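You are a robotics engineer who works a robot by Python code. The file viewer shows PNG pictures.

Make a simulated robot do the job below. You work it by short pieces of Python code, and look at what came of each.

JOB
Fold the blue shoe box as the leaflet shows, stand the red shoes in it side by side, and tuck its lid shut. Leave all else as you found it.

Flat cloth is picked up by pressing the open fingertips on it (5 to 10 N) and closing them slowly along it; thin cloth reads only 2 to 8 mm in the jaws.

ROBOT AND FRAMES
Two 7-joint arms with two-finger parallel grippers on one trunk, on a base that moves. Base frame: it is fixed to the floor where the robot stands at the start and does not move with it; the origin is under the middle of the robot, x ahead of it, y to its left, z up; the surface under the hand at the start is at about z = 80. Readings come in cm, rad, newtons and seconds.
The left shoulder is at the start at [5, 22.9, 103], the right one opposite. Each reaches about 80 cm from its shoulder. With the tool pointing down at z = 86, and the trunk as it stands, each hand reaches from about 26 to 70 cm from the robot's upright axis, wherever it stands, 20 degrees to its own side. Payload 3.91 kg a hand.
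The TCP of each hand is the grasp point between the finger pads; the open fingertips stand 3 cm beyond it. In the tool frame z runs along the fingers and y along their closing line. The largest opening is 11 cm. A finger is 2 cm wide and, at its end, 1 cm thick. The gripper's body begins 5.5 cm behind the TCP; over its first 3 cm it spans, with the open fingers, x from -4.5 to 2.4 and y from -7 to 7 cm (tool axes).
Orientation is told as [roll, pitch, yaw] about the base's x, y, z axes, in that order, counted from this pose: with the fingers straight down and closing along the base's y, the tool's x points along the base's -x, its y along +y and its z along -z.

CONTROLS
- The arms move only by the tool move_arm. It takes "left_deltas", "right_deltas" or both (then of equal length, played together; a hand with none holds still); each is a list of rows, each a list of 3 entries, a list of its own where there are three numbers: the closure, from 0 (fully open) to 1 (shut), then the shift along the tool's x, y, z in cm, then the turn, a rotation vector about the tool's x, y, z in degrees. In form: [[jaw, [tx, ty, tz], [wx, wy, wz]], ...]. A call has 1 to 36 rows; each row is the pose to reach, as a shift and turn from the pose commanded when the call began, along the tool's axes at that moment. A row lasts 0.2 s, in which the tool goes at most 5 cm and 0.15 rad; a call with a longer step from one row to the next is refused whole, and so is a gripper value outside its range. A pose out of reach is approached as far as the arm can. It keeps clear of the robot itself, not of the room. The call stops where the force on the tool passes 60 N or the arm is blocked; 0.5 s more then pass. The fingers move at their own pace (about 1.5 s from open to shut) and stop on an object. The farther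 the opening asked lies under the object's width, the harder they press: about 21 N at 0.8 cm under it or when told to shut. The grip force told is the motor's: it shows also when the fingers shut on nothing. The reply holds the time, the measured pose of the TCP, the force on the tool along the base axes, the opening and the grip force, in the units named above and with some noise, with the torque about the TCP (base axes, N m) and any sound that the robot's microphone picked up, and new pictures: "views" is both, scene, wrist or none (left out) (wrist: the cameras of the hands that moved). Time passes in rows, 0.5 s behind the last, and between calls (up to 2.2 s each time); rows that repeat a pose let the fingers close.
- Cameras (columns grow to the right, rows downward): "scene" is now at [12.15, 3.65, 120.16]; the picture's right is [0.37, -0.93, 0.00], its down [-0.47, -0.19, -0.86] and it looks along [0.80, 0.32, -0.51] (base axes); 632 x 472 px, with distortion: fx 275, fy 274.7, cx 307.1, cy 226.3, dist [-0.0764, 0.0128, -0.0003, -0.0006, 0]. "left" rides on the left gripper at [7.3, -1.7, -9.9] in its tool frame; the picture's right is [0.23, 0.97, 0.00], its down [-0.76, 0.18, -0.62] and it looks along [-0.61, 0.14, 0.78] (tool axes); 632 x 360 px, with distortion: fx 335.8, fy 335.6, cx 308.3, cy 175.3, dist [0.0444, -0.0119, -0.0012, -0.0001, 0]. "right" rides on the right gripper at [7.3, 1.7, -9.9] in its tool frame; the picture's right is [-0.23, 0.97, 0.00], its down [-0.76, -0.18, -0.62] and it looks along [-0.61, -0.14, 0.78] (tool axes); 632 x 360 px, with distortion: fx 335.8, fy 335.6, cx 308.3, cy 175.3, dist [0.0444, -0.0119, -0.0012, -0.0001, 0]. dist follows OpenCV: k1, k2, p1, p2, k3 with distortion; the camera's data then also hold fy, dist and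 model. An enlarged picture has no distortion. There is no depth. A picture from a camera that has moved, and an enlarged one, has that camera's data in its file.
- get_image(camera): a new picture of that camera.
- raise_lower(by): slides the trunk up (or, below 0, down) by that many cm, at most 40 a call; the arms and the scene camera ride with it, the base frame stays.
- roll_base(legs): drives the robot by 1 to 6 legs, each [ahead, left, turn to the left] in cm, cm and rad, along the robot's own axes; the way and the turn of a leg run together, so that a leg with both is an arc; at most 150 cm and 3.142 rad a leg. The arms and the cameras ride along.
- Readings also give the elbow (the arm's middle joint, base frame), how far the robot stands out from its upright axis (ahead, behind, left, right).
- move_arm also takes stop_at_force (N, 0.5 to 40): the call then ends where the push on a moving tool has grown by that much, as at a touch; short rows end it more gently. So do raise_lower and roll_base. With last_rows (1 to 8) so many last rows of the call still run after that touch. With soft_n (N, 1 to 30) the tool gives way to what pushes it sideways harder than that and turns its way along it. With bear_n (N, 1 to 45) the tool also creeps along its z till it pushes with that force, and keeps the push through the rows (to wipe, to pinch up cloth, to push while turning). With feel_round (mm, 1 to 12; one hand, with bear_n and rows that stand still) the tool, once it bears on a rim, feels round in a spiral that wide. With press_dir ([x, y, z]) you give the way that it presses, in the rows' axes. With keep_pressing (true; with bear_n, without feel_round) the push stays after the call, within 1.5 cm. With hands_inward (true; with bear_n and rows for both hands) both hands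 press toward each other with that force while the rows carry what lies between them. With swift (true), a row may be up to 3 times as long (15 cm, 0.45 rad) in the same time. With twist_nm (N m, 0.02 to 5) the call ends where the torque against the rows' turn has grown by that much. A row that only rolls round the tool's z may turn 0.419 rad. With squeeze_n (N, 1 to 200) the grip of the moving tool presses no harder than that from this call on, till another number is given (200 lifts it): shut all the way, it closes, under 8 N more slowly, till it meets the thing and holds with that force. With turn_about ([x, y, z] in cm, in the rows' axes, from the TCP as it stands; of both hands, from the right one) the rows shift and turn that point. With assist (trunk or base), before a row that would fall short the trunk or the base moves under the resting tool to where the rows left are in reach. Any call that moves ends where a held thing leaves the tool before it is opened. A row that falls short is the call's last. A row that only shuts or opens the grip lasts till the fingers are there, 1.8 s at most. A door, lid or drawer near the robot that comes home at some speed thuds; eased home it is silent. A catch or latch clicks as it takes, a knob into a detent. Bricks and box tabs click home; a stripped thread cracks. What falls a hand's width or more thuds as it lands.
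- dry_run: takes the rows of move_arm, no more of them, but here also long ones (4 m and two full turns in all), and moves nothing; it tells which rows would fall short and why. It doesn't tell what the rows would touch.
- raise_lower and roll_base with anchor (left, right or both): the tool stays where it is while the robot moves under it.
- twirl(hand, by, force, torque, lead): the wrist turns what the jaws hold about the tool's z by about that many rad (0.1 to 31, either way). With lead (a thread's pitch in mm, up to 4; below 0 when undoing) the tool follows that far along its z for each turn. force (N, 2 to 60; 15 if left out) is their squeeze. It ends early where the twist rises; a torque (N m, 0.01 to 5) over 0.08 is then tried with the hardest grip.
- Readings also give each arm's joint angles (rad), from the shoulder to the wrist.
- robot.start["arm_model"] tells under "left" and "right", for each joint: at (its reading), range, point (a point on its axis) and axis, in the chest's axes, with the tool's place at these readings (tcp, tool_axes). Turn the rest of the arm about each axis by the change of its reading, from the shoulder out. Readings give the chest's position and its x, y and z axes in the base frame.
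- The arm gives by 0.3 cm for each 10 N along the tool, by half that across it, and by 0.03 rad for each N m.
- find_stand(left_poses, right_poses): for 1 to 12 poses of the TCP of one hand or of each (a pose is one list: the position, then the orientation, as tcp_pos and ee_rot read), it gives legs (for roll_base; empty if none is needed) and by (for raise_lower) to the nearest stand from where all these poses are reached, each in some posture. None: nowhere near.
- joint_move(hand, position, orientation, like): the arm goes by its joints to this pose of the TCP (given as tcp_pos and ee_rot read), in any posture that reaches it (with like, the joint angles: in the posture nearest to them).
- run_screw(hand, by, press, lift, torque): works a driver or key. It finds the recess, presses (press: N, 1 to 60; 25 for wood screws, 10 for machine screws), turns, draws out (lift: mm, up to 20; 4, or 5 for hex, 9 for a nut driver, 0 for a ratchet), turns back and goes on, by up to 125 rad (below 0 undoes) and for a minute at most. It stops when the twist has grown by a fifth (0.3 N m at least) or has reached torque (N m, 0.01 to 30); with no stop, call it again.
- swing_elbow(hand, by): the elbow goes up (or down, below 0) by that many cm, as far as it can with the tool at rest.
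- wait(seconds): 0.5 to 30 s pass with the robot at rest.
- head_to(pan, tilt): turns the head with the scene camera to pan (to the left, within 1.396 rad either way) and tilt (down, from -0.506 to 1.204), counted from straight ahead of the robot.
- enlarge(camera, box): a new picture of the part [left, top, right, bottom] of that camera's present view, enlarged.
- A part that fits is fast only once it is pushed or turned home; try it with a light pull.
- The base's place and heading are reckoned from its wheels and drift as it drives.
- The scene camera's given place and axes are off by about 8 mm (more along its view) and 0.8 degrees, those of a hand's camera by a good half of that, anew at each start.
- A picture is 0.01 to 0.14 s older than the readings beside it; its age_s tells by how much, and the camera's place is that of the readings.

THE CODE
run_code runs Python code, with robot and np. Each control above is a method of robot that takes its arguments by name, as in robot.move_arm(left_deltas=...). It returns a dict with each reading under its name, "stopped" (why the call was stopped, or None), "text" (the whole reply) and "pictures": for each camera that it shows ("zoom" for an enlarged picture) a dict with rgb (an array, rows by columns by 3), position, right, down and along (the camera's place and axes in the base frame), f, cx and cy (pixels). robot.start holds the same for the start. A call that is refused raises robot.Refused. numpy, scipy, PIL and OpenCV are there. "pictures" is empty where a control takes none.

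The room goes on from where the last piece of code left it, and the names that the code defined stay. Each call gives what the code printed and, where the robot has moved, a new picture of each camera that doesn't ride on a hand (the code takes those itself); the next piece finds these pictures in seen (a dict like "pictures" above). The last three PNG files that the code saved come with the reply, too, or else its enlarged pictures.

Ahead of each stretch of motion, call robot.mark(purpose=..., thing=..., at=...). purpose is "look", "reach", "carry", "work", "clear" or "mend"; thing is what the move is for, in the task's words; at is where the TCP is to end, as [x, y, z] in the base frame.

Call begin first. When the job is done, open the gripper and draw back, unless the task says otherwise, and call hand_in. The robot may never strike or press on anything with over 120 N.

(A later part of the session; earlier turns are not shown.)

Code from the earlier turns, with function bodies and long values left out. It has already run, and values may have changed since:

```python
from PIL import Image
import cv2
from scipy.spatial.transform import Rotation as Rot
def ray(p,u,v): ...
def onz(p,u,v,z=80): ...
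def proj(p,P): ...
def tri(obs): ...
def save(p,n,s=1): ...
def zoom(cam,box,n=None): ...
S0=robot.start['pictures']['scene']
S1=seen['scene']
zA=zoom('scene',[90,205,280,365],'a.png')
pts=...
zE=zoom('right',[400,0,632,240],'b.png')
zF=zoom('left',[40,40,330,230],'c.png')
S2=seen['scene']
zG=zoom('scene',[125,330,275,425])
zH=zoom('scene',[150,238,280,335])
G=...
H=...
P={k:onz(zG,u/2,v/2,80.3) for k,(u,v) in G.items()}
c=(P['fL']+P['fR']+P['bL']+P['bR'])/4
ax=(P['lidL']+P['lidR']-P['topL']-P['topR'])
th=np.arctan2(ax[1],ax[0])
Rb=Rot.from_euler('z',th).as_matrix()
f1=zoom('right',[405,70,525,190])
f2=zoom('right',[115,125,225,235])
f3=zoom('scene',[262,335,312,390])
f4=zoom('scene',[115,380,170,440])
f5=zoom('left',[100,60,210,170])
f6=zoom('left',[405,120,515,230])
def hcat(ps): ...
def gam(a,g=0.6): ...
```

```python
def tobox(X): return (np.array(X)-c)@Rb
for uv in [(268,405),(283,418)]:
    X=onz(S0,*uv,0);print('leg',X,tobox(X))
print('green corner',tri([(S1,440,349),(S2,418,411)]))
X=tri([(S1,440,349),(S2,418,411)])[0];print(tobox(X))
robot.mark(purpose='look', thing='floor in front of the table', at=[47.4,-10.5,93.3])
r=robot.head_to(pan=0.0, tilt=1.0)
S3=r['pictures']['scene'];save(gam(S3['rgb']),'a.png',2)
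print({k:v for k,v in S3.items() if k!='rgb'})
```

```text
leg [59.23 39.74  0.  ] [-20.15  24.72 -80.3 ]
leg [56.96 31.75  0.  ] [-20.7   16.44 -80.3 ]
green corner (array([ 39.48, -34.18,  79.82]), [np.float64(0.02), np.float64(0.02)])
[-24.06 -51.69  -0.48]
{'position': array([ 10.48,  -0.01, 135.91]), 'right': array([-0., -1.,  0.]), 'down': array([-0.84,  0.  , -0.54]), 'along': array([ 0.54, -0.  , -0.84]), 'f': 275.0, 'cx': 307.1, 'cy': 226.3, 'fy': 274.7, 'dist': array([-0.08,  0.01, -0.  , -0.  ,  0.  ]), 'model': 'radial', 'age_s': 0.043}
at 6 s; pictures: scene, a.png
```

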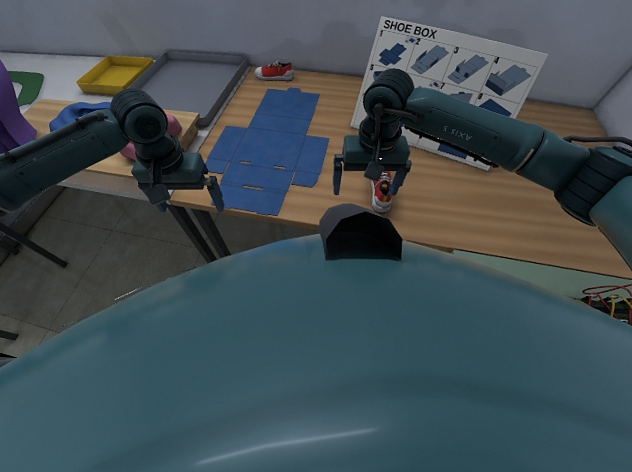

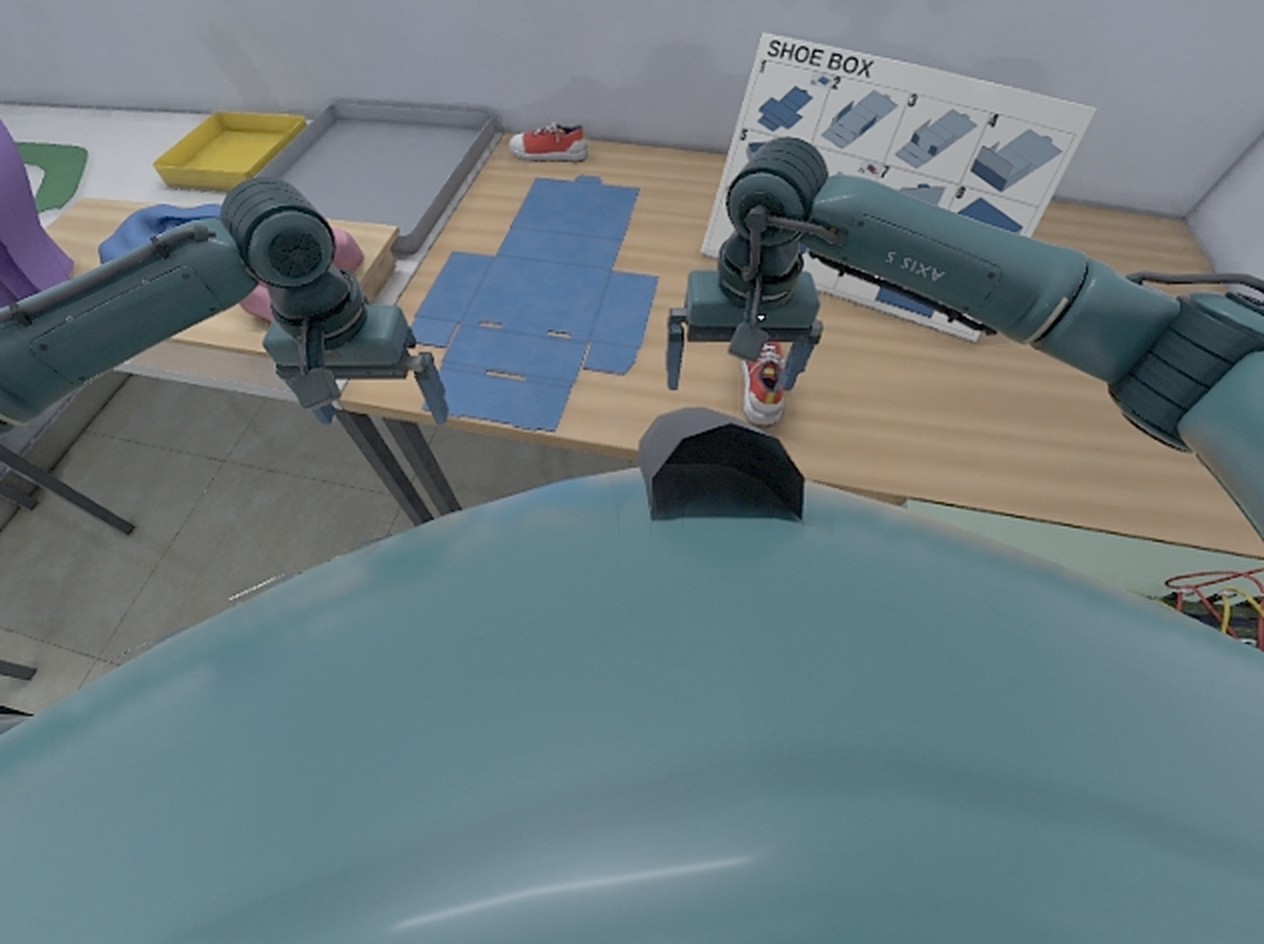

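```python
R0=np.diag([-1.,1,-1])
def Rof(e): return Rot.from_euler('xyz',e).as_matrix()@R0
def eof(R): return Rot.from_matrix(R@R0).as_euler('xyz')
def pose(r,h): return np.array(r[h+'_tcp_pos'],float),Rof(r[h+'_ee_rot'])
st=r
for nm,obs in dict(plat=[(S1,108,245),(S2,130,306),(S3,199,112.5)],pink=[(S1,78,257),(S2,108,322),(S3,181,128)],tray=[(S1,177,198),(S2,186,243),(S3,250,57)],leafBL=[(S2,288,296),(S3,351,128)],leafTL=[(S0,515,130),(S2,297.5,205.5),(S3,381,16.5)],leafBR=[(S1,436,259),(S3,490,169.5)]).items():
    X,e=tri(obs);print(nm,X,tobox(X),e)
X,e=tri([(S0,165,89),(S3,-30,20)]);print('purple?',X,tobox(X))
for h,fs in (('right',(f1,f2)),('left',(f6,f5))):
    p_,R_=pose(st,h);g=st[h+'_finger_gap']/2
    for f,s in zip(fs,(1,-1)):
        print(h,s,proj(f,[p_+R_@[1,s*g,3],p_+R_@[-1,s*g,3]]))
p_,R_=pose(st,'right');print('scene R',proj(f3,[p_+R_@[1,5.5,3],p_+R_@[1,6.5,3]]))
p_,R_=pose(st,'left');print('scene L',proj(f4,[p_+R_@[1,-5.5,3],p_+R_@[1,-6.5,3],p_+R_@[-1,-6.5,3]]))
print(robot.find_stand(left_poses=[[115,12,85,0,-0.5,0]]))
```

```text
plat [80.91 31.69 87.86] [ 2.74 21.37  7.56] [np.float64(0.09), np.float64(0.2), np.float64(0.26)]
pink [72.44 34.22 89.73] [-6.08 22.07  9.43] [np.float64(0.2), np.float64(0.46), np.float64(0.53)]
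tray [120.15  21.82  85.45] [43.17 19.89  5.15] [np.float64(0.02), np.float64(0.26), np.float64(0.24)]
leafBL [ 85.56 -14.37  78.72] [ 16.89 -22.71  -1.58] [np.float64(0.12), np.float64(0.12)]
leafTL [ 95.68 -20.   107.46] [ 27.95 -26.11  27.16] [np.float64(0.25), np.float64(0.26), np.float64(0.04)]
leafBR [ 67.9  -55.16  78.18] [  8.11 -66.28  -2.12] [np.float64(0.02), np.float64(0.02)]
purple? [ 77.48  73.74 115.31] [-9.38 61.78 35.01]
right 1 [[232.34  29.64]
 [231.93 158.08]]
right -1 [[351.86  28.2 ]
 [413.06 141.45]]
left 1 [[247.83  41.99]
 [184.94 156.89]]
left -1 [[396.53  56.47]
 [396.49 199.05]]
scene R [[231.41 429.79]
 [188.86 439.97]]
scene L [[245.27 453.51]
 [293.04 441.09]
 [319.31 347.26]]
{'stopped': None, 'text': 'legs: [[30.0, 7.5, 0.0], [0.0, 0.0, -1.571]]\nby: -30.0', 'legs': [[30.0, 7.5, 0.0], [0.0, 0.0, -1.571]], 'by': -30.0, 'pictures': {}}
at 6 s; pictures: scene
```

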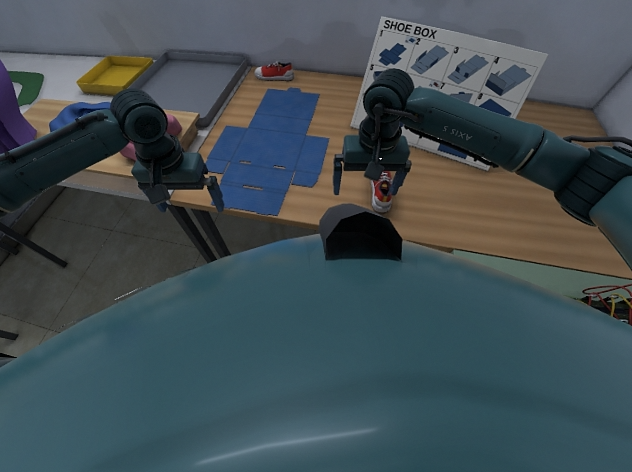

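```python
from scipy.spatial.transform import Slerp
from scipy.interpolate import PchipInterpolator
def RX(a): return Rot.from_euler('x',a,degrees=True).as_matrix()
def RY(a): return Rot.from_euler('y',a,degrees=True).as_matrix()
def RZ(a): return Rot.from_euler('z',a,degrees=True).as_matrix()
CMD={}
def sync(r,hs=('left','right')):
    for h in hs:
        p_,R_=pose(r,h); CMD[h]=[p_,R_,CMD[h][2] if h in CMD else 0.0]
sync(st)
def jaw(g): return float(np.clip(1-g/11,0,1))
def dense(start,wps,v=4.0,w=0.13,smooth=True):
    """fine samples of a path and their cost in rows"""
    W=[start]+[list(x) for x in wps]
    Ps=np.array([x[0] for x in W],float);Rs=Rot.from_matrix(np.array([x[1] for x in W]));Js=np.array([x[2] for x in W],float)
    seg=[]
    for i in range(1,len(W)):
        vv=W[i][3] if len(W[i])>3 else v
        seg.append(max(np.linalg.norm(Ps[i]-Ps[i-1])/vv,(Rs[i-1].inv()*Rs[i]).magnitude()/w,abs(Js[i]-Js[i-1])/0.13,1e-3))
    T=np.r_[0,np.cumsum(seg)]
    fp=PchipInterpolator(T,Ps) if (smooth and len(W)>2) else (lambda t: np.stack([np.interp(t,T,Ps[:,k]) for k in range(3)],1))
    return T[-1],lambda t:(fp(t),Slerp(T,Rs)(np.clip(t,0,T[-1])).as_matrix(),np.interp(t,T,Js))
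def mkrows(h,Pp,Rr,Jj):
    p0,Rc,_=CMD[h]
    return [[float(j),[round(float(x),3) for x in Rc.T@(p-p0)],[round(float(x),3) for x in np.degrees(Rot.from_matrix(Rc.T@R).as_rotvec())]] for p,R,j in zip(Pp,Rr,Jj)]
def plan(left=None,right=None,v=4.0,w=0.13,smooth=True,hold=0,nmin=1):
    D={h:dense(CMD[h],x,v,w,smooth) for h,x in (('left',left),('right',right)) if x}
    n=max(nmin,int(np.ceil(max(d[0] for d in D.values()))))
    while True:
        out={};ok=True
        for h,(T,f) in D.items():
            Pp,Rr,Jj=f(np.arange(1,n+1)/n*T)
            Pa=np.vstack([CMD[h][0],Pp]);Ra=Rot.from_matrix(np.concatenate([[CMD[h][1]],Rr]))
            if np.linalg.norm(np.diff(Pa,axis=0),axis=1).max()>4.9 or (Ra[:-1].inv()*Ra[1:]).magnitude().max()>0.148: ok=False
            rows=mkrows(h,Pp,Rr,Jj); out[h]=(rows+[rows[-1]]*hold,[Pp[-1],Rr[-1],float(Jj[-1])],(Pp,Rr,Jj))
        if ok: return out
        n+=1
def dry(pl): 
    print(len(next(iter(pl.values()))[0]),'rows:',robot.dry_run(**{h+'_deltas':x[0] for h,x in pl.items()})['text'])
def brief(r,hs=('left','right')):
    for h in hs:
        p_,R_=pose(r,h)
        print(f"{h}: box {B(p_)} rot {np.degrees(eof(BX['R'].T@R_))} F {BX['R'].T@np.array(r[h+'_ft_force'])} gap {r[h+'_finger_gap']} grip {r[h+'_gripper_force']} q {np.array(r[h+'_joint angles'])}")
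    known=('left_','right_','time','trunk','robot x','stands','chest','head')
    ex=[l for l in r['text'].split('\n') if not l.startswith(known)]
    print('t',r['time'],'stopped:',r['stopped'],ex)
def run(pl,quiet=False,**kw):
    global st
    r=robot.move_arm(**{h+'_deltas':x[0] for h,x in pl.items()},**kw); st=r
    for h,x in pl.items():
        p_,R_=pose(r,h)
        if r['stopped'] or 'bear_n' in kw or 'soft_n' in kw or np.linalg.norm(p_-x[1][0])>1.2: CMD[h]=[p_,R_,x[1][2]]
        else: CMD[h]=x[1]
    if not quiet: brief(r,tuple(pl))
    return r
BX=dict(c=np.array([c[0],c[1],80.0]),R=Rb)
def B(p): return BX['R'].T@(np.array(p)-BX['c'])
def Wp(p): return BX['c']+BX['R']@np.array(p,float)
def WR(R): return BX['R']@R
def wp(tip,R,gap,off=(0,0,3),v=None):
    """waypoint: the tool point off goes to tip (box frame); R: tool axes in the box frame"""
    x=[Wp(np.array(tip,float)-R@np.array(off,float)),WR(R),jaw(gap)]
    return x+[v] if v else x
# own kinematics
AM=robot.start['arm_model']
def fk(h,q):
    m=AM[h];T=np.eye(4);pts_=[]
    for i in range(7):
        pt=np.array(m['point'][i]);pts_.append(T[:3,:3]@pt+T[:3,3])
        Ri=Rot.from_rotvec(np.array(m['axis'][i])*(q[i]-m['at'][i])).as_matrix()
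        Ti=np.eye(4);Ti[:3,:3]=Ri;Ti[:3,3]=pt-Ri@pt;T=T@Ti
    return T[:3,:3]@np.array(m['tcp'])+T[:3,3],T[:3,:3]@np.array(m['tool_axes']).T,np.array(pts_)
from scipy.optimize import least_squares
def ik(h,p,R,q0,wq=0.05):
    rg=np.array(AM[h]['range']);q0=np.clip(q0,rg[:,0]+1e-3,rg[:,1]-1e-3)
    def f(q):
        a,b,_=fk(h,q);return np.r_[a-p,20*Rot.from_matrix(R.T@b).as_rotvec(),wq*(q-q0)]
    s=least_squares(f,q0,bounds=(rg[:,0],rg[:,1]));return s.x,np.linalg.norm(s.fun[:6])
for h in ('left','right'): print(fk(h,st[h+'_joint angles'])[0]+st['chest position'],st[h+'_tcp_pos'])
# reach test from the planned stand (box centre 54 ahead, 2 left, chest 33 over the table)
ch=np.array([-54,-2,33.])
for h,tip,R in [('left',(0.5,1.5,.3),RX(-10)@RZ(-90)@R0),('right',(0,-11.5,0),RX(3.5)@R0),('right',(0,-6,5),RX(25)@R0),('right',(0.5,-1.5,.3),RX(10)@RZ(90)@R0),('left',(-23,0,0),RZ(-90)@R0),('left',(-5,0,1),RZ(-90)@R0),('right',(5,0,0),RZ(0)@R0)]:
    q,e=ik(h,np.array(tip)-3*R[:,2]-ch,R,np.array(st[h+'_joint angles']));print(h,tip,q,round(e,2))
pl=plan(left=[[np.array([49,11,96.]),RX(-5)@RZ(-60)@R0,0.0]]);dry(pl)
```

```text
[42.95 25.33 93.41] [42.98, 25.31, 93.38]
[ 47.44 -10.55  93.29] [47.49, -10.48, 93.31]
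left (0.5, 1.5, 0.3) [ 1.19  0.26 -1.29  1.17  1.28 -1.45 -0.72] 0.0
right (0, -11.5, 0) [ 1.18  0.36 -1.28  1.26 -1.92  1.54 -2.3 ] 0.0
right (0, -6, 5) [ 1.12  0.39 -1.09  1.32 -1.74  1.42 -2.35] 0.0
right (0.5, -1.5, 0.3) [ 1.9   0.01 -2.49  1.55 -1.57  0.46 -3.  ] 7.77
left (-23, 0, 0) [ 1.11  0.36 -1.51  2.05  1.14 -1.67  0.08] 0.0
left (-5, 0, 1) [ 1.23  0.23 -1.39  1.37  1.22 -1.59 -0.46] 0.0
right (5, 0, 0) [ 1.31 -0.22 -1.32  0.42 -1.95  1.47 -2.51] 0.0
9 rows: every row is in reach
at 6 s; pictures: scene
```

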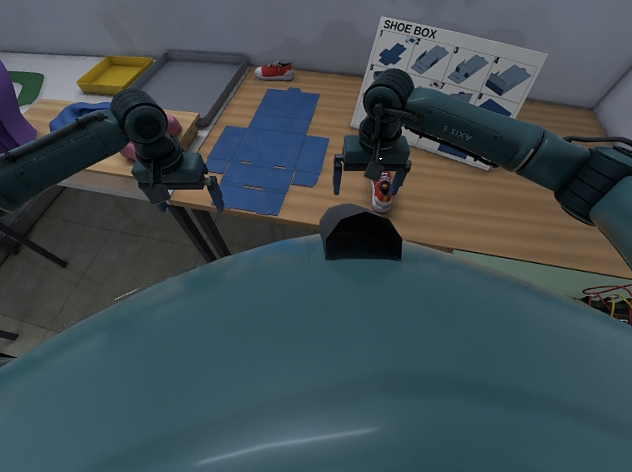

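```python
def leg_to(st,xy,hd):
    x,y,h=st['robot x, y, heading'];d=RZ(-np.degrees(h))[:2,:2]@(np.array(xy)-[x,y]);t=hd-h
    V=np.eye(2) if abs(t)<1e-4 else np.array([[np.sin(t)/t,-(1-np.cos(t))/t],[(1-np.cos(t))/t,np.sin(t)/t]])
    a=np.linalg.solve(V,d);return [float(a[0]),float(a[1]),float(t)]
robot.mark(purpose='reach', thing='blue shoe box', at=Wp([-3,11,16]).tolist())
run(pl)
lg=leg_to(st,Wp([-52,0,0])[:2],th);print(lg)
st=robot.roll_base(legs=[lg]);print(st['text'])
if not st['stopped']:
    st=robot.raise_lower(by=-10,anchor='both')
    st=robot.head_to(pan=0,tilt=0.65);print(st['text'])
sync(st);brief(st)
S4=st['pictures']['scene']
WL4=robot.get_image(camera='left')['pictures']['left'];WR4=robot.get_image(camera='right')['pictures']['right']
save(WL4,'a.png',2);save(WR4,'b.png',2)
```

```text
left: box [-24.12  -5.53  16.14] rot [ -2.92  -4.24 -48.19] F [-0.04  0.2  -0.1 ] gap 11.0 grip 0.1 q [ 1.17  0.51 -1.26  1.57  1.28 -1.6  -0.07]
t 8.5 stopped: None ["left joints allow a turn about the tool's z of: [2.967, -3.316]"]
[20.598810651942944, 24.703310163295164, -0.20893091397857708]
time: 11.6
left_tcp_pos: [72.23, 22.1, 96.0]
left_ee_rot: [-0.05, -0.075, -1.269]
left_ft_force: [-0.8, -0.2, 0.5]
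left_moment: [-0.02, 0.0, -0.03]
left_finger_gap: 11.0
left_gripper_force: 0.0
left_joint angles: [1.169, 0.515, -1.26, 1.571, 1.276, -1.597, -0.061]
left_elbow: [60.2, 50.91, 112.83]
right_tcp_pos: [65.87, 1.49, 93.23]
right_ee_rot: [0.0, 0.001, -0.224]
right_ft_force: [-1.0, 0.3, 0.0]
right_moment: [-0.01, 0.02, 0.02]
right_finger_gap: 10.98
right_gripper_force: 0.1
right_joint angles: [1.134, 0.483, -1.314, 1.593, -1.953, 1.62, -2.093]
right_elbow: [44.26, -19.39, 111.43]
trunk travel left (down, up): [-45.0, 5.3]
robot x, y, heading: [21.85, 22.04, -0.224]
stands out: [55.6, 29.5, 43.4, 42.3]
chest position: [21.99, 22.26, 122.91]
chest axes: [[0.9751, -0.2219, -0.0002], [0.2219, 0.9751, 0.0001], [0.0002, -0.0001, 1.0]]
head pan, tilt: [-0.002, 0.998]
time: 14.9
left_tcp_pos: [72.23, 22.02, 96.07]
left_ee_rot: [-0.05, -0.075, -1.269]
left_ft_force: [0.8, -0.5, -0.3]
left_moment: [0.01, 0.03, -0.01]
left_finger_gap: 11.0
left_gripper_force: 0.1
left_joint angles: [1.325, 0.508, -1.171, 1.604, 1.41, -1.777, -0.014]
left_elbow: [61.66, 50.63, 107.04]
right_tcp_pos: [65.99, 1.38, 93.09]
right_ee_rot: [0.0, 0.001, -0.224]
right_ft_force: [-0.4, 0.1, -0.1]
right_moment: [0.02, -0.02, 0.04]
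right_finger_gap: 10.98
right_gripper_force: 0.2
right_joint angles: [1.283, 0.483, -1.213, 1.655, -1.812, 1.805, -2.046]
right_elbow: [45.77, -19.72, 106.01]
trunk travel left (down, up): [-35.0, 15.3]
robot x, y, heading: [21.87, 22.06, -0.224]
stands out: [55.6, 29.5, 43.4, 42.5]
chest position: [22.02, 22.21, 113.18]
chest axes: [[0.9751, -0.222, 0.0], [0.222, 0.9751, 0.0], [0.0, 0.0, 1.0]]
head pan, tilt: [-0.002, 0.649]
left: box [-3.74 10.1  16.07] rot [ -2.86  -4.3  -60.68] F [ 0.89 -0.32 -0.3 ] gap 11.0 grip 0.1 q [ 1.32  0.51 -1.17  1.6   1.41 -1.78 -0.01]
right: box [ -5.54 -11.39  13.09] rot [ 0.    0.06 -0.81] F [-0.41  0.01 -0.1 ] gap 10.98 grip 0.2 q [ 1.28  0.48 -1.21  1.66 -1.81  1.8  -2.05]
t 14.9 stopped: None []
at 15 s; pictures: scene, a.png, b.png
```

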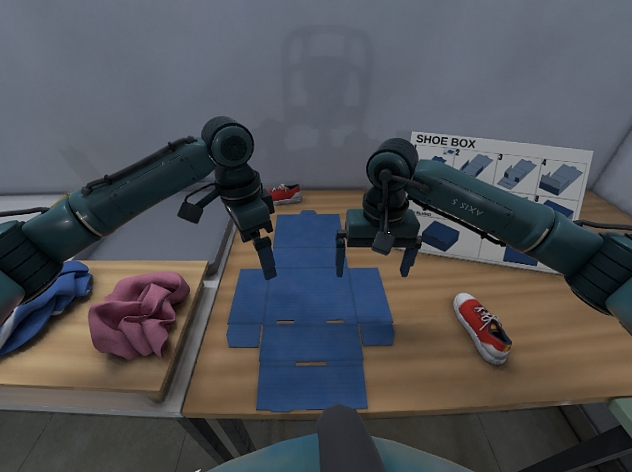

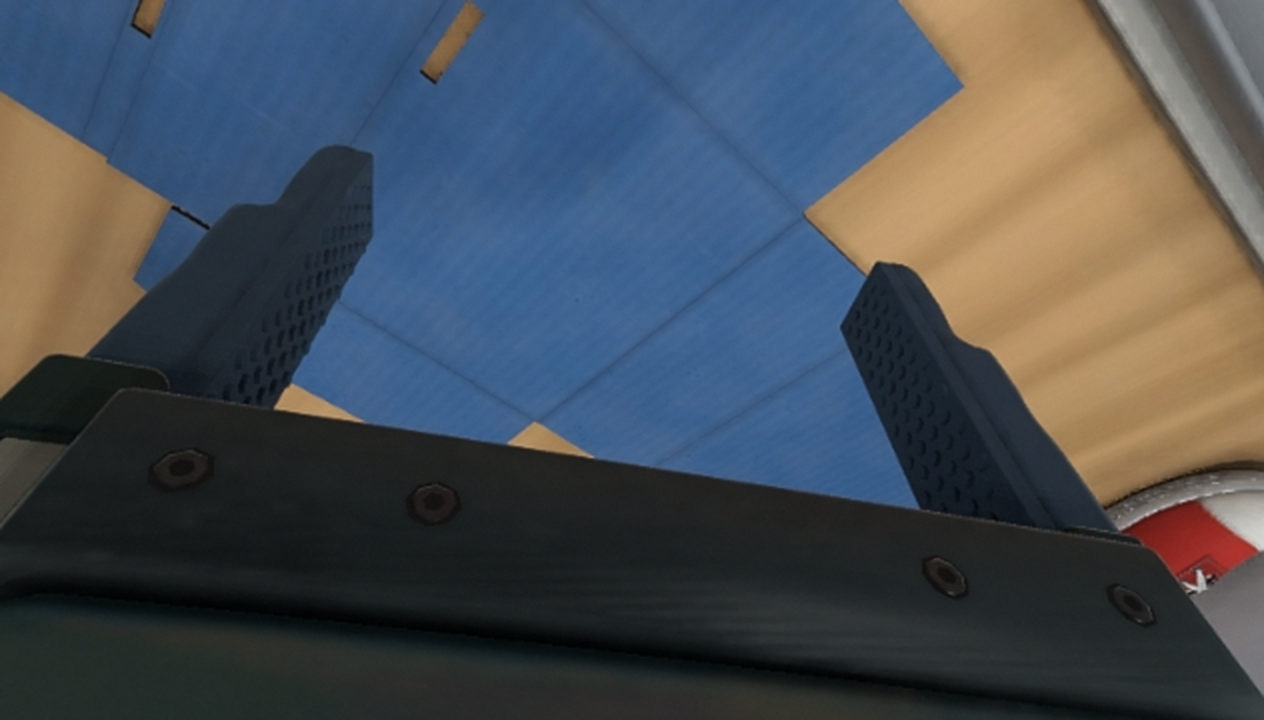

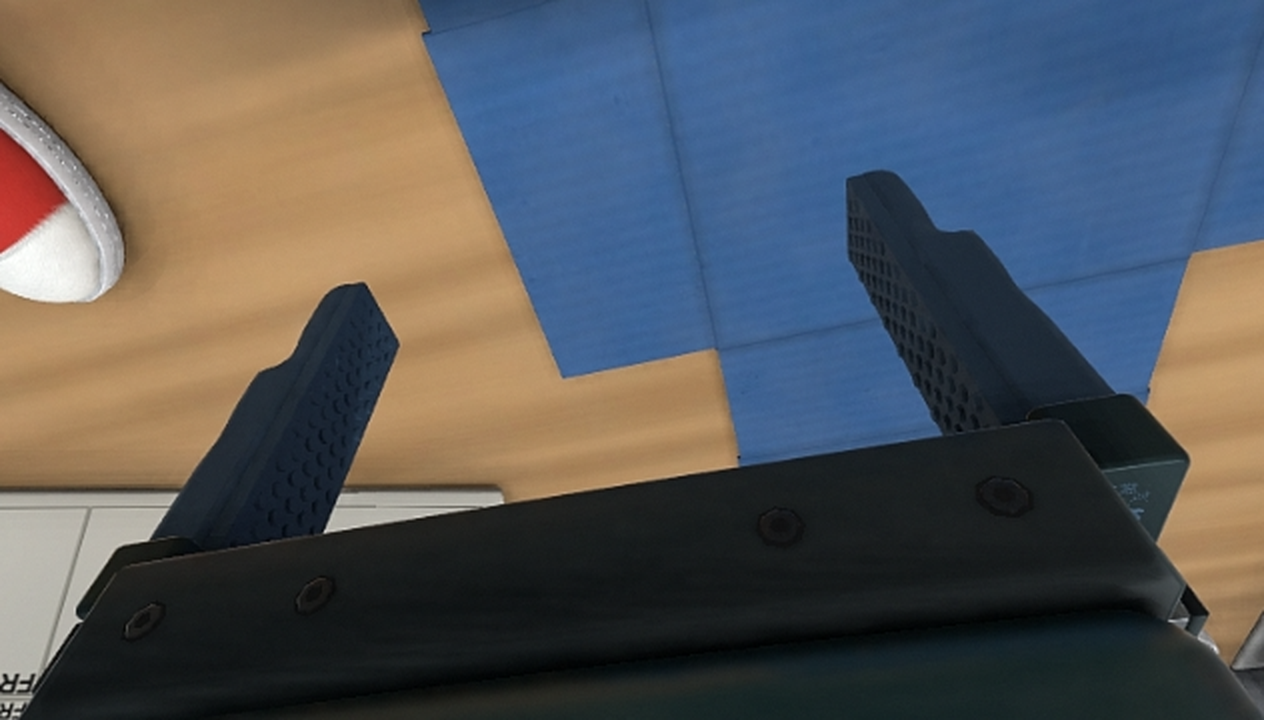

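```python
st4=st
zI=zoom('scene',[215,255,415,415]);save(zI,'a.png',2)
zJ=zoom('scene',[235,195,425,295]);save(zJ,'b.png',2)
zK=zoom('scene',[405,190,590,285]);save(zK,'c.png',2)
print({k:v for k,v in S4.items() if k!='rgb'})
```

```text
{'position': array([ 34.18,  19.47, 129.22]), 'right': array([-0.22, -0.97,  0.  ]), 'down': array([-0.59,  0.14, -0.8 ]), 'along': array([ 0.78, -0.18, -0.6 ]), 'f': 275.0, 'cx': 307.1, 'cy': 226.3, 'fy': 274.7, 'dist': array([-0.08,  0.01, -0.  , -0.  ,  0.  ]), 'model': 'radial', 'age_s': 0.023}
at 15 s; pictures: a.png, b.png, c.png
```

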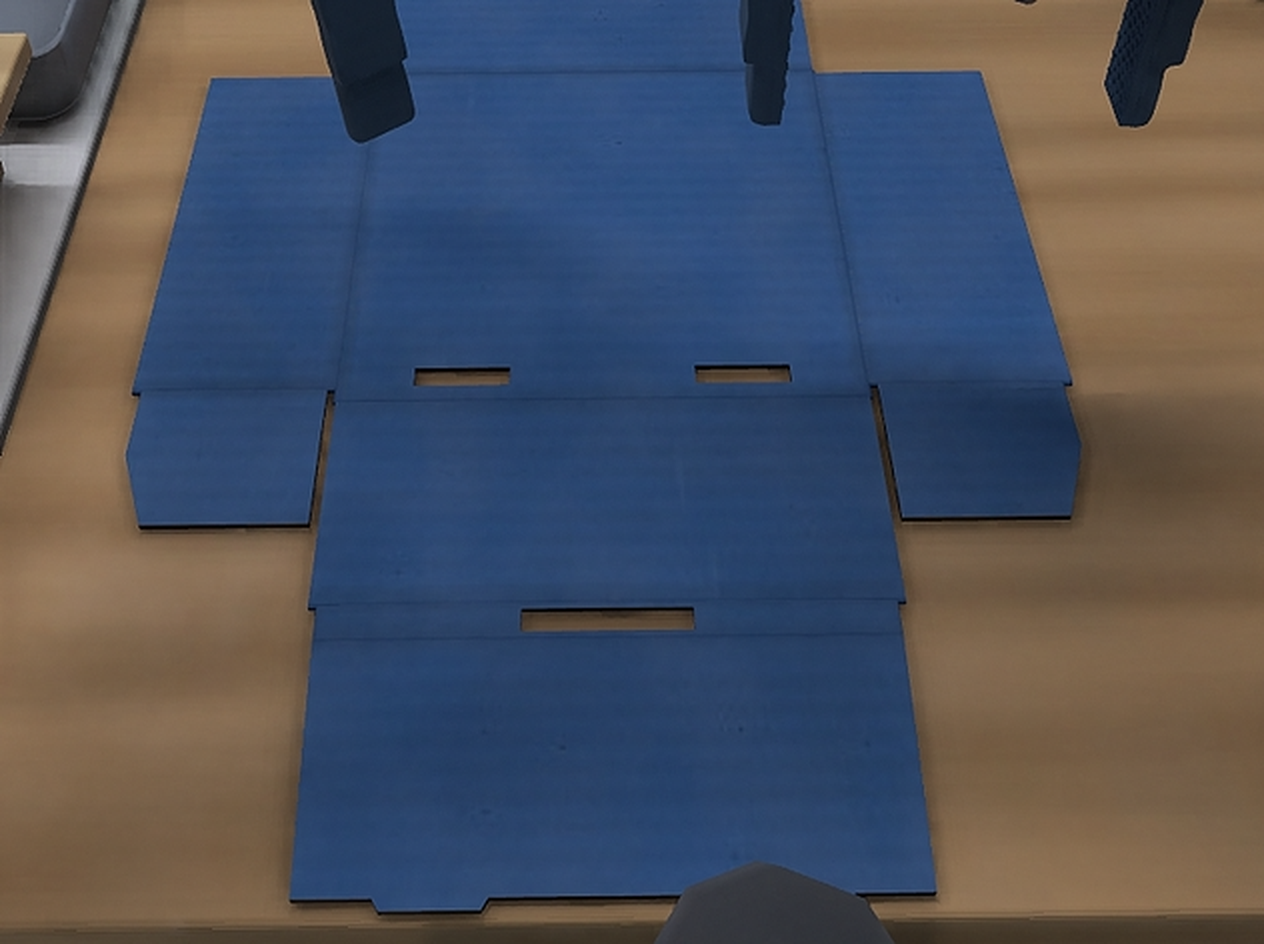

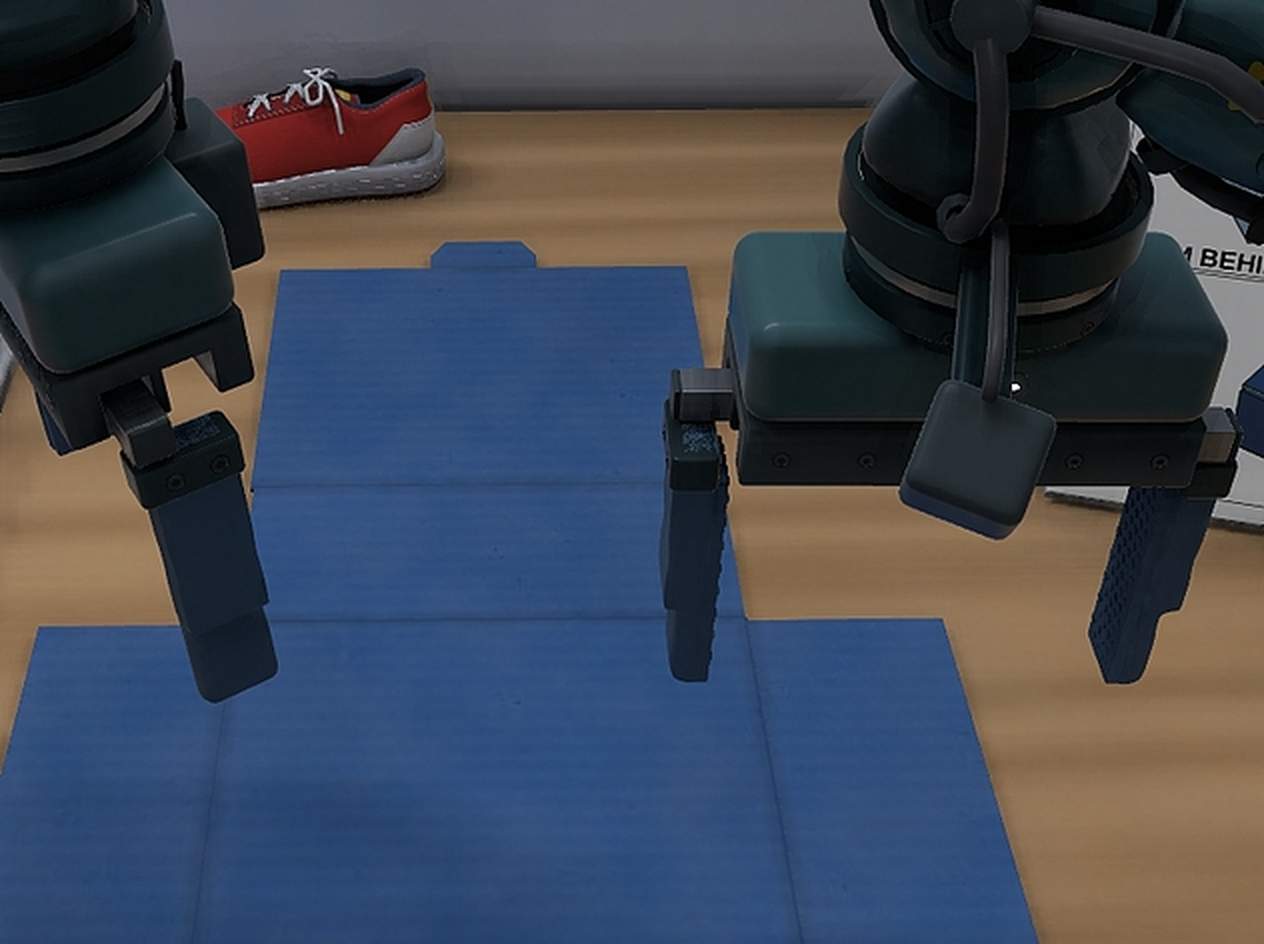

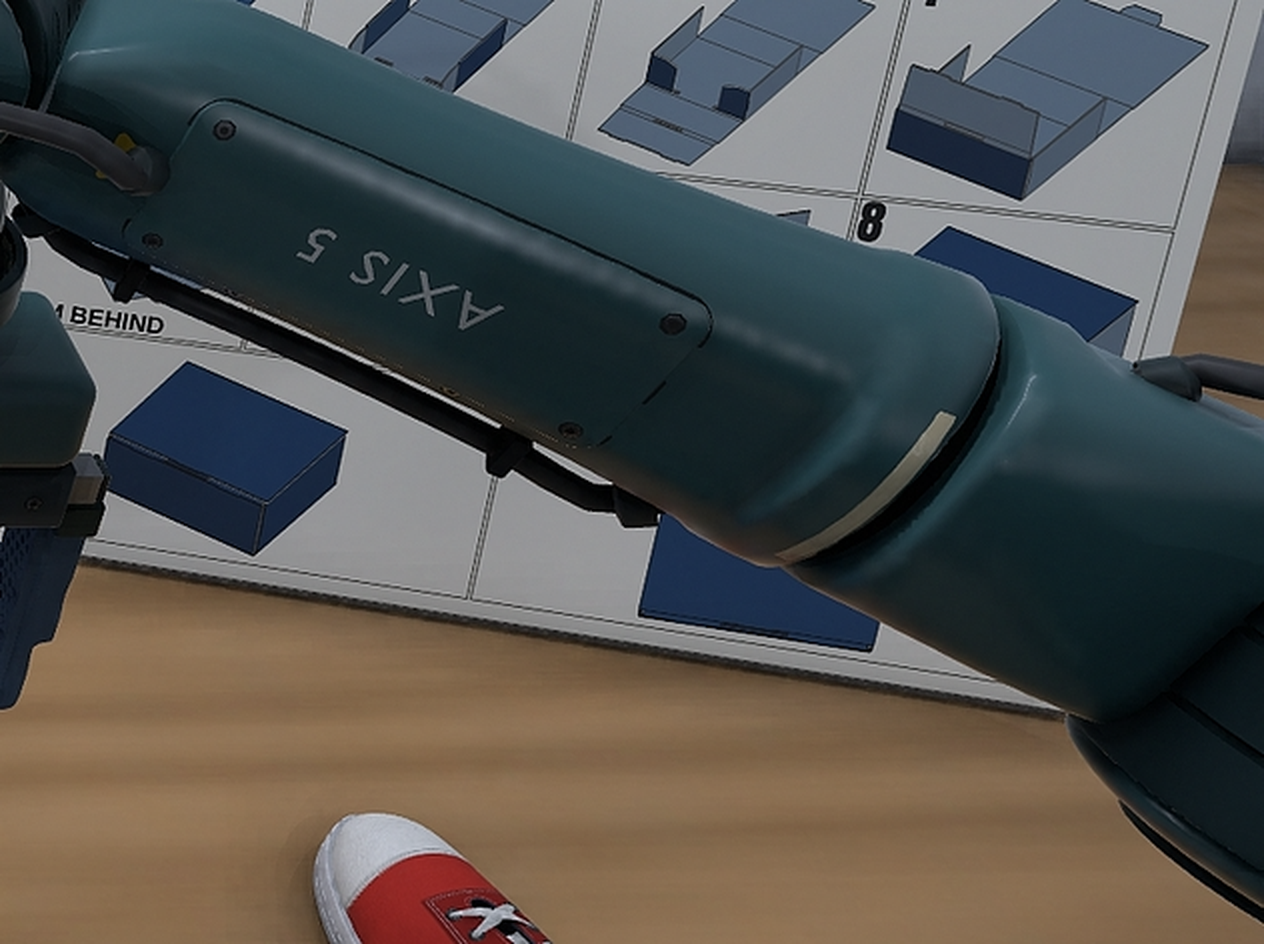

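```python
I_=dict(sLb=(211,78),sRb=(981,71),bR=(815,72),sLf=(133,390),sRf=(1072,381),eL1=(139,524),eL2=(309,522),eR1=(902,517),eR2=(1070,514),topL=(308,605),topR=(905,599),slotA=(522,607),slotB=(694,606),slotC=(521,631),slotD=(695,629),inL=(290,899),inR=(936,891),s1a=(415,367),s1b=(510,366),s1c=(414,386),s1d=(510,385),s2a=(695,365),s2b=(790,364),s2c=(696,383),s2d=(792,382),fL=(335,401),fR=(871,396))
J_=dict(lidL=(281,270),lidR=(686,266),tk3=(444,242),tk4=(522,241),tk1=(431,268),tk2=(537,267),sLb=(39,627),sRb=(942,618),bR=(747,619),btL=(251,487))
WL_=dict(sLb=(963,86),bL=(805,214),bR=(536,422),eR1=(172,205),eR2=(135,279),topR=(106,159),s2b=(437,84),s2d=(420,71),s2a=(485,13),slotB=(151,38),slotD=(132,25))
WR_=dict(sRf=(422,33),sRb=(563,378),bR=(717,349),bL=(1192,254),btR=(738,458),btL=(1148,391))
pairs=[('sLb','sRb'),('bL','bR'),('sLf','sRf'),('eL1','eR2'),('eL2','eR1'),('topL','topR'),('slotA','slotB'),('slotC','slotD'),('inL','inR'),('s1a','s2b'),('s1b','s2a'),('s1c','s2d'),('s1d','s2c'),('fL','fR'),('lidL','lidR'),('tk3','tk4'),('tk1','tk2'),('btL','btR')]
idx={};sh0=[]
for i,(a,b) in enumerate(pairs):
    idx[a]=(i,1);idx[b]=(i,-1);q_=(P[b]-c)@Rb;sh0+=[q_[0],-q_[1]]
OB=[]  # cam, pic, uv, stand, name | fixed point, sigma
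def addo(cam,pic,d,stand,s=2,sig=1.0):
    for k,(u,v) in d.items():
        if k in idx: OB.append((cam,pic,np.array([(u+.5)/s-.5,(v+.5)/s-.5]),stand,k,sig))
addo('scene',zG,G,0);addo('scene',zH,H,0);addo('scene',zA,{k:pts[k] for k in ['inR','topR','topL','sLf','sRf','eL1','eR1','eR2','lidL','lidR','sLb','sRb','inL']},0,1,1.5)
addo('scene',zI,I_,1);addo('scene',zJ,J_,1);addo('left',WL4,WL_,1,2,0.8);addo('right',WR4,WR_,1,2,0.8)
addo('left',zF,dict(inR=(99,56),inL=(527,213),topL=(477,330)),0,1,2.5);addo('right',zE,dict(topR=(498,163),sRf=(329,277)),0,1,2.5)
def tipP(pic,h,x,s):  # pad corner from the wrist camera's own given pose
    sg=-1 if h=='left' else 1
    Ct=np.array([[-sg*0.226,0.974,0],[-0.7617,-sg*0.1774,-0.6231],[-0.6072,-sg*0.1401,0.7821]]).T
    Cw=np.array([pic['right'],pic['down'],pic['along']]).T;Rw=Cw@np.linalg.inv(Ct)
    return np.array(pic['position'])+Rw@(np.array([x,s*5.5,3])-[7.3,sg*1.7,-9.9])
FX=[('right',f1,(194,55),tipP(f1,'right',1,1),4),('right',f1,(198,178),tipP(f1,'right',-1,1),4),('right',f2,(352,53),tipP(f2,'right',1,-1),4),('right',f2,(409,153),tipP(f2,'right',-1,-1),4),
    ('left',f6,(252,36),tipP(f6,'left',1,1),4),('left',f6,(190,143),tipP(f6,'left',-1,1),4),('left',f5,(415,54),tipP(f5,'left',1,-1),4),('left',f5,(415,187),tipP(f5,'left',-1,-1),4)]
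p_,R_=pose(st4,'right')
FX+=[('scene',zJ,(354,340),p_+R_@[1,5.5,3],1.5),('scene',zJ,(552.3,341),p_+R_@[1,-5.5,3],1.5),('scene',zJ,(544.3,317.3),p_+R_@[-1,-5.5,3],1.5),
     ('scene',f3,(297,385),np.array([47.5,-10.49,93.25])+R0@[1,5.5,3],4),('scene',f4,(325,388),np.array([42.97,25.35,93.28])+R0@[1,-5.5,3],4)]
CAL={k:np.zeros(6) for k in ('scene','left','right')}
def corr(pic,cam,e=None):
    e=CAL[cam] if e is None else e
    C=np.array([pic['right'],pic['down'],pic['along']]).T;C2=C@Rot.from_rotvec(np.radians(e[3:])).as_matrix()
    q=dict(pic);q.update(position=np.array(pic['position'])+C@e[:3],right=C2[:,0],down=C2[:,1],along=C2[:,2]);return q
ZT=[80.25,0.5]
def resid(x):
    E=dict(scene=x[:6],left=x[6:12],right=x[12:18]);z=x[18];ps=x[19:25].reshape(2,3);sh=x[25:].reshape(-1,2);out=[];cache={}
    for cam,pic,uv,sd,k,sig in OB:
        if id(pic) not in cache: cache[id(pic)]=corr(pic,cam,E[cam])
        i,s=idx[k];X=RZ(ps[sd,2])@[sh[i,0],s*sh[i,1],0]+[ps[sd,0],ps[sd,1],z]
        out+=list((proj(cache[id(pic)],X)[0]-uv)/sig)
    for cam,pic,uv,X,sig in FX: out+=list((proj(corr(pic,cam,E[cam]),X)[0]-uv)/sig)
    out+=list(x[:6]/[.6,.6,.9,.6,.6,.6])+list(x[6:12]/[.35,.35,.5,.4,.4,.4])+list(x[12:18]/[.35,.35,.5,.4,.4,.4])
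    out+=[(z-ZT[0])/ZT[1],(sh[1,0]+sh[13,0])/0.01]
    return np.array(out)
x0=np.r_[np.zeros(18),80.3,c[0],c[1],-12,c[0],c[1],-12,sh0]
sol=least_squares(resid,x0,loss='soft_l1');x=sol.x
print('rms',np.sqrt(np.mean(sol.fun**2)));print(x[:18].reshape(3,6),x[18],x[19:25])
for (a,b),s in zip(pairs,x[25:].reshape(-1,2)): print(a,s,end='; ')
rr=sol.fun[:2*len(OB)].reshape(-1,2);print();print([(o[0],o[4],q.round(1)) for o,q in zip(OB,rr) if np.abs(q).max()>1.5]);print(sol.fun[2*len(OB):])
```

```text
rms 13.68633164754202
[[-1.06  1.23  0.12 -0.03 -0.66 -0.27]
 [-0.31  0.08 -0.24  0.09  0.29 -0.  ]
 [ 0.3  -0.37 -0.76 -0.22 -0.06  0.19]] 79.87287335629208 [ 72.69  13.1  -11.36  71.8   11.95 -11.73]
sLb [ 7.82 16.64]; bL [7.91 9.45]; sLf [-7.41 16.64]; eL1 [-12.33  15.32]; eL2 [-12.34   9.76]; topL [-15.07   9.4 ]; slotA [-15.22   2.73]; slotC [-15.91   2.72]; inL [-23.04   8.84]; s1a [-6.57  6.7 ]; s1b [-6.56  3.29]; s1c [-7.3  6.7]; s1d [-7.3   3.31]; fL [-7.91  9.45]; lidL [30.8   9.55]; tk3 [33.03  1.88]; tk1 [30.92  2.52]; btL [15.38  9.52]; 
[('scene', 'fL', array([1.6, 0.3])), ('scene', 'tk2', array([-1.8, -0. ])), ('left', 'sLb', array([ 2. , -0.9])), ('left', 's2b', array([-70.5,  98.5])), ('left', 's2d', array([-69.3, 100.6])), ('left', 's2a', array([-78.7, 113.1])), ('left', 'slotD', array([ 0.3, -1.9]))]
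[ 0.46  0.1   0.15 -0.58 -0.17 -1.04  0.42  0.6  -1.08 -0.63 -1.    0.79  0.71 -0.28  0.23  1.38  1.33  0.44  0.11  0.53 -0.73 -1.03 -0.16 -1.79 -3.75  0.52
 -1.76  2.05  0.13 -0.05 -1.1  -0.44 -0.9   0.23 -0.47  0.23  0.72 -0.    0.84 -1.05 -1.53 -0.56 -0.15  0.48 -0.75  0.  ]
at 15 s; pictures: none, as the robot has not moved
```

```python
ren={'s2b':'s1b','s2d':'s1d','s2a':'s1a'}
OB=[(o[0],o[1],o[2],o[3],ren.get(o[4],o[4]) if o[1] is WL4 else o[4],o[5]) for o in OB]
sol=least_squares(resid,x,loss='soft_l1');x=sol.x
print('rms',np.sqrt(np.mean(sol.fun**2)));print(x[:18].reshape(3,6),x[18],x[19:25])
for (a,b),s in zip(pairs,x[25:].reshape(-1,2)): print(a,s,end='; ')
CAL=dict(scene=x[:6].copy(),left=x[6:12].copy(),right=x[12:18].copy());xBA=x.copy()
BX=dict(c=np.array([x[22],x[23],x[18]-0.28]),R=RZ(x[24]));print(BX);brief(st)
RH=RX(-10)@RZ(-90)@R0
RL=RX(3.5)@R0
pl=plan(left=[wp((0.4,3,6),RH,11),wp((0.4,1.5,1.6),RH,11,v=2.5)],right=[wp((0.2,-17.5,5),RL,11,off=(0,-5.5,3)),wp((0.2,-17.4,1.5),RL,11,off=(0,-5.5,3),v=2.5)]);dry(pl)
```

```text
rms 0.5981717967504316
[[-1.03  1.19  0.11 -0.07 -0.67 -0.28]
 [-0.25  0.11 -0.26  0.22  0.14 -0.01]
 [ 0.28 -0.34 -0.81 -0.15 -0.01  0.18]] 79.97175383402191 [ 72.56  13.08 -11.35  71.72  11.96 -11.71]
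sLb [ 7.79 16.62]; bL [7.89 9.44]; sLf [-7.39 16.61]; eL1 [-12.31  15.29]; eL2 [-12.31   9.74]; topL [-15.04   9.38]; slotA [-15.19   2.71]; slotC [-15.87   2.71]; inL [-23.     8.82]; s1a [-6.57  6.69]; s1b [-6.55  3.3 ]; s1c [-7.29  6.71]; s1d [-7.29  3.29]; fL [-7.89  9.43]; lidL [30.72  9.53]; tk3 [32.94  1.87]; tk1 [30.84  2.51]; btL [15.34  9.5 ]; {'c': array([71.72, 11.96, 79.69]), 'R': array([[ 0.98,  0.2 ,  0.  ],
       [-0.2 ,  0.98, -0.  ],
       [-0.  ,  0.  ,  1.  ]])}
left: box [-1.54  9.95 16.38] rot [ -2.86  -4.3  -61.  ] F [ 0.88 -0.33 -0.3 ] gap 11.0 grip 0.1 q [ 1.32  0.51 -1.17  1.6   1.41 -1.78 -0.01]
right: box [ -3.46 -11.52  13.4 ] rot [ 0.    0.06 -1.12] F [-0.41  0.02 -0.1 ] gap 10.98 grip 0.2 q [ 1.28  0.48 -1.21  1.66 -1.81  1.8  -2.05]
t 14.9 stopped: None []
6 rows: every row is in reach
at 15 s; pictures: scene
```

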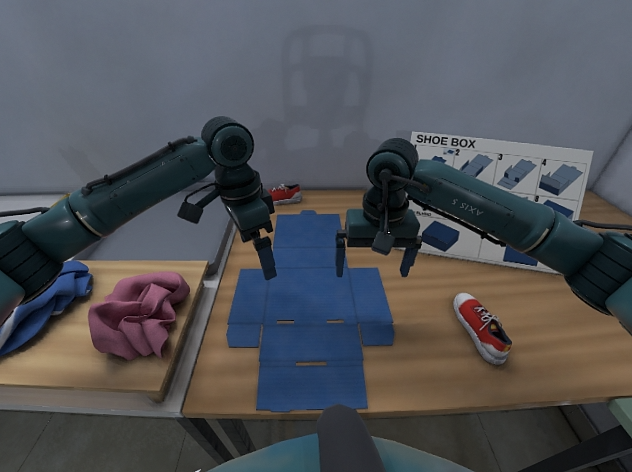

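```python
robot.mark(purpose='reach', thing='blue shoe box, right side wall', at=pl['right'][1][0].tolist())
r=run(pl,views='wrist')
WL5=r['pictures']['left'];WR5=r['pictures']['right'];st5=r
# model of the blank for overlays
def panel_polys(a={}):
    g=lambda k:a.get(k,0.0)
    out={}
    def T(R,t): M=np.eye(4);M[:3,:3]=R;M[:3,3]=t;return M
    def app(M,pp): pp=np.array(pp,float);return (M@np.c_[pp,np.zeros(len(pp)),np.ones(len(pp))].T).T[:,:3]
    def hinge(R,p): p=np.array([p[0],p[1],HZ]);return T(R,p-R@p)
    M0=T(np.eye(3),[0,0,TH])
    out['base']=app(M0,[(-7.89,-9.44),(7.89,-9.44),(7.89,9.44),(-7.89,9.44)])
    for s,n in ((1,'L'),(-1,'R')):
        out['slot'+n]=app(M0,[(-6.56,s*3.3),(-6.56,s*6.7),(-7.29,s*6.7),(-7.29,s*3.3)])
        M=M0@hinge(RX(s*g('s'+n)),(0,s*9.44));out['s'+n]=app(M,[(-7.39,s*9.44),(7.79,s*9.44),(7.79,s*16.62),(-7.39,s*16.62)])
        M=M@hinge(RY(g('e'+n)),(-7.39,0));out['e'+n]=app(M,[(-7.39,s*9.74),(-12.31,s*9.74),(-12.31,s*15.29),(-9.85,s*16.32),(-7.39,s*16.32)])
    M=M0@hinge(RY(g('f')),(-7.89,0));out['f']=app(M,[(-7.89,-9.4),(-15.04,-9.4),(-15.04,9.4),(-7.89,9.4)])
    M=M@hinge(RY(g('t')),(-15.04,0));out['t']=app(M,[(-15.04,-9.05),(-16.05,-9.05),(-16.05,9.05),(-15.04,9.05)]);out['tslot']=app(M,[(-15.19,-2.71),(-15.87,-2.71),(-15.87,2.71),(-15.19,2.71)])
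    M=M@hinge(RY(g('i')),(-16.05,0));out['i']=app(M,[(-16.05,-9.05),(-23,-8.82),(-23,-6.6),(-23.33,-6.45),(-23.33,-3.55),(-23,-3.4),(-23,3.4),(-23.33,3.55),(-23.33,6.45),(-23,6.6),(-23,8.82),(-16.05,9.05)])
    M=M0@hinge(RY(-g('b')),(7.89,0));out['b']=app(M,[(7.89,-9.42),(15.34,-9.42),(15.34,9.42),(7.89,9.42)])
    M=M@hinge(RY(-g('l')),(15.34,0));out['l']=app(M,[(15.34,-9.53),(30.78,-9.53),(30.78,9.53),(15.34,9.53)])
    M=M@hinge(RY(-g('k')),(30.78,0));out['k']=app(M,[(30.78,-2.51),(31.9,-2.51),(32.94,-1.87),(32.94,1.87),(31.9,2.51),(30.78,2.51)])
    return out
TH=0.28;HZ=-0.14
def overlay(pic,cam,a={},s=2,only=None,g=0.75):
    q=corr(pic,cam);im=np.array(Image.fromarray(gam(pic['rgb'],g)).resize((int(pic['rgb'].shape[1]*s),int(pic['rgb'].shape[0]*s)),Image.LANCZOS))
    for k,pp in panel_polys(a).items():
        if only and k not in only: continue
        for i in range(len(pp)):
            L=np.array([Wp(pp[i]+(pp[(i+1)%len(pp)]-pp[i])*t) for t in np.linspace(0,1,14)])
            d=L-q['position'];dep=d@q['along'];ok=(dep>1)&(np.linalg.norm(d,axis=1)<dep*2.1)
            uv=(proj(q,L)+.5)*s-.5
            for j in range(13):
                if ok[j] and ok[j+1]: cv2.line(im,tuple((uv[j]*16).astype(int)),tuple((uv[j+1]*16).astype(int)),(255,255,0),1,cv2.LINE_AA,4)
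    return im
save(overlay(WR5,'right'),'a.png');save(overlay(WL5,'left'),'b.png')
```

```text
left: box [0.53 2.   4.41] rot [  0.    -9.85 -90.33] F [-0.61  0.49 -0.3 ] gap 11.0 grip 0.0 q [ 1.17  0.3  -1.29  1.35  1.25 -1.49 -0.57]
right: box [  0.08 -12.23   5.  ] rot [3.44 0.   0.08] F [ 0.41 -0.02 -0.3 ] gap 10.98 grip 0.0 q [ 1.17  0.47 -1.27  1.46 -1.9   1.59 -2.24]
t 16.5 stopped: None ["left joints allow a turn about the tool's z of: [2.443, -4.189]", "right joints allow a turn about the tool's z of: [5.585, -0.698]"]
at 16 s; pictures: scene, a.png, b.png
```

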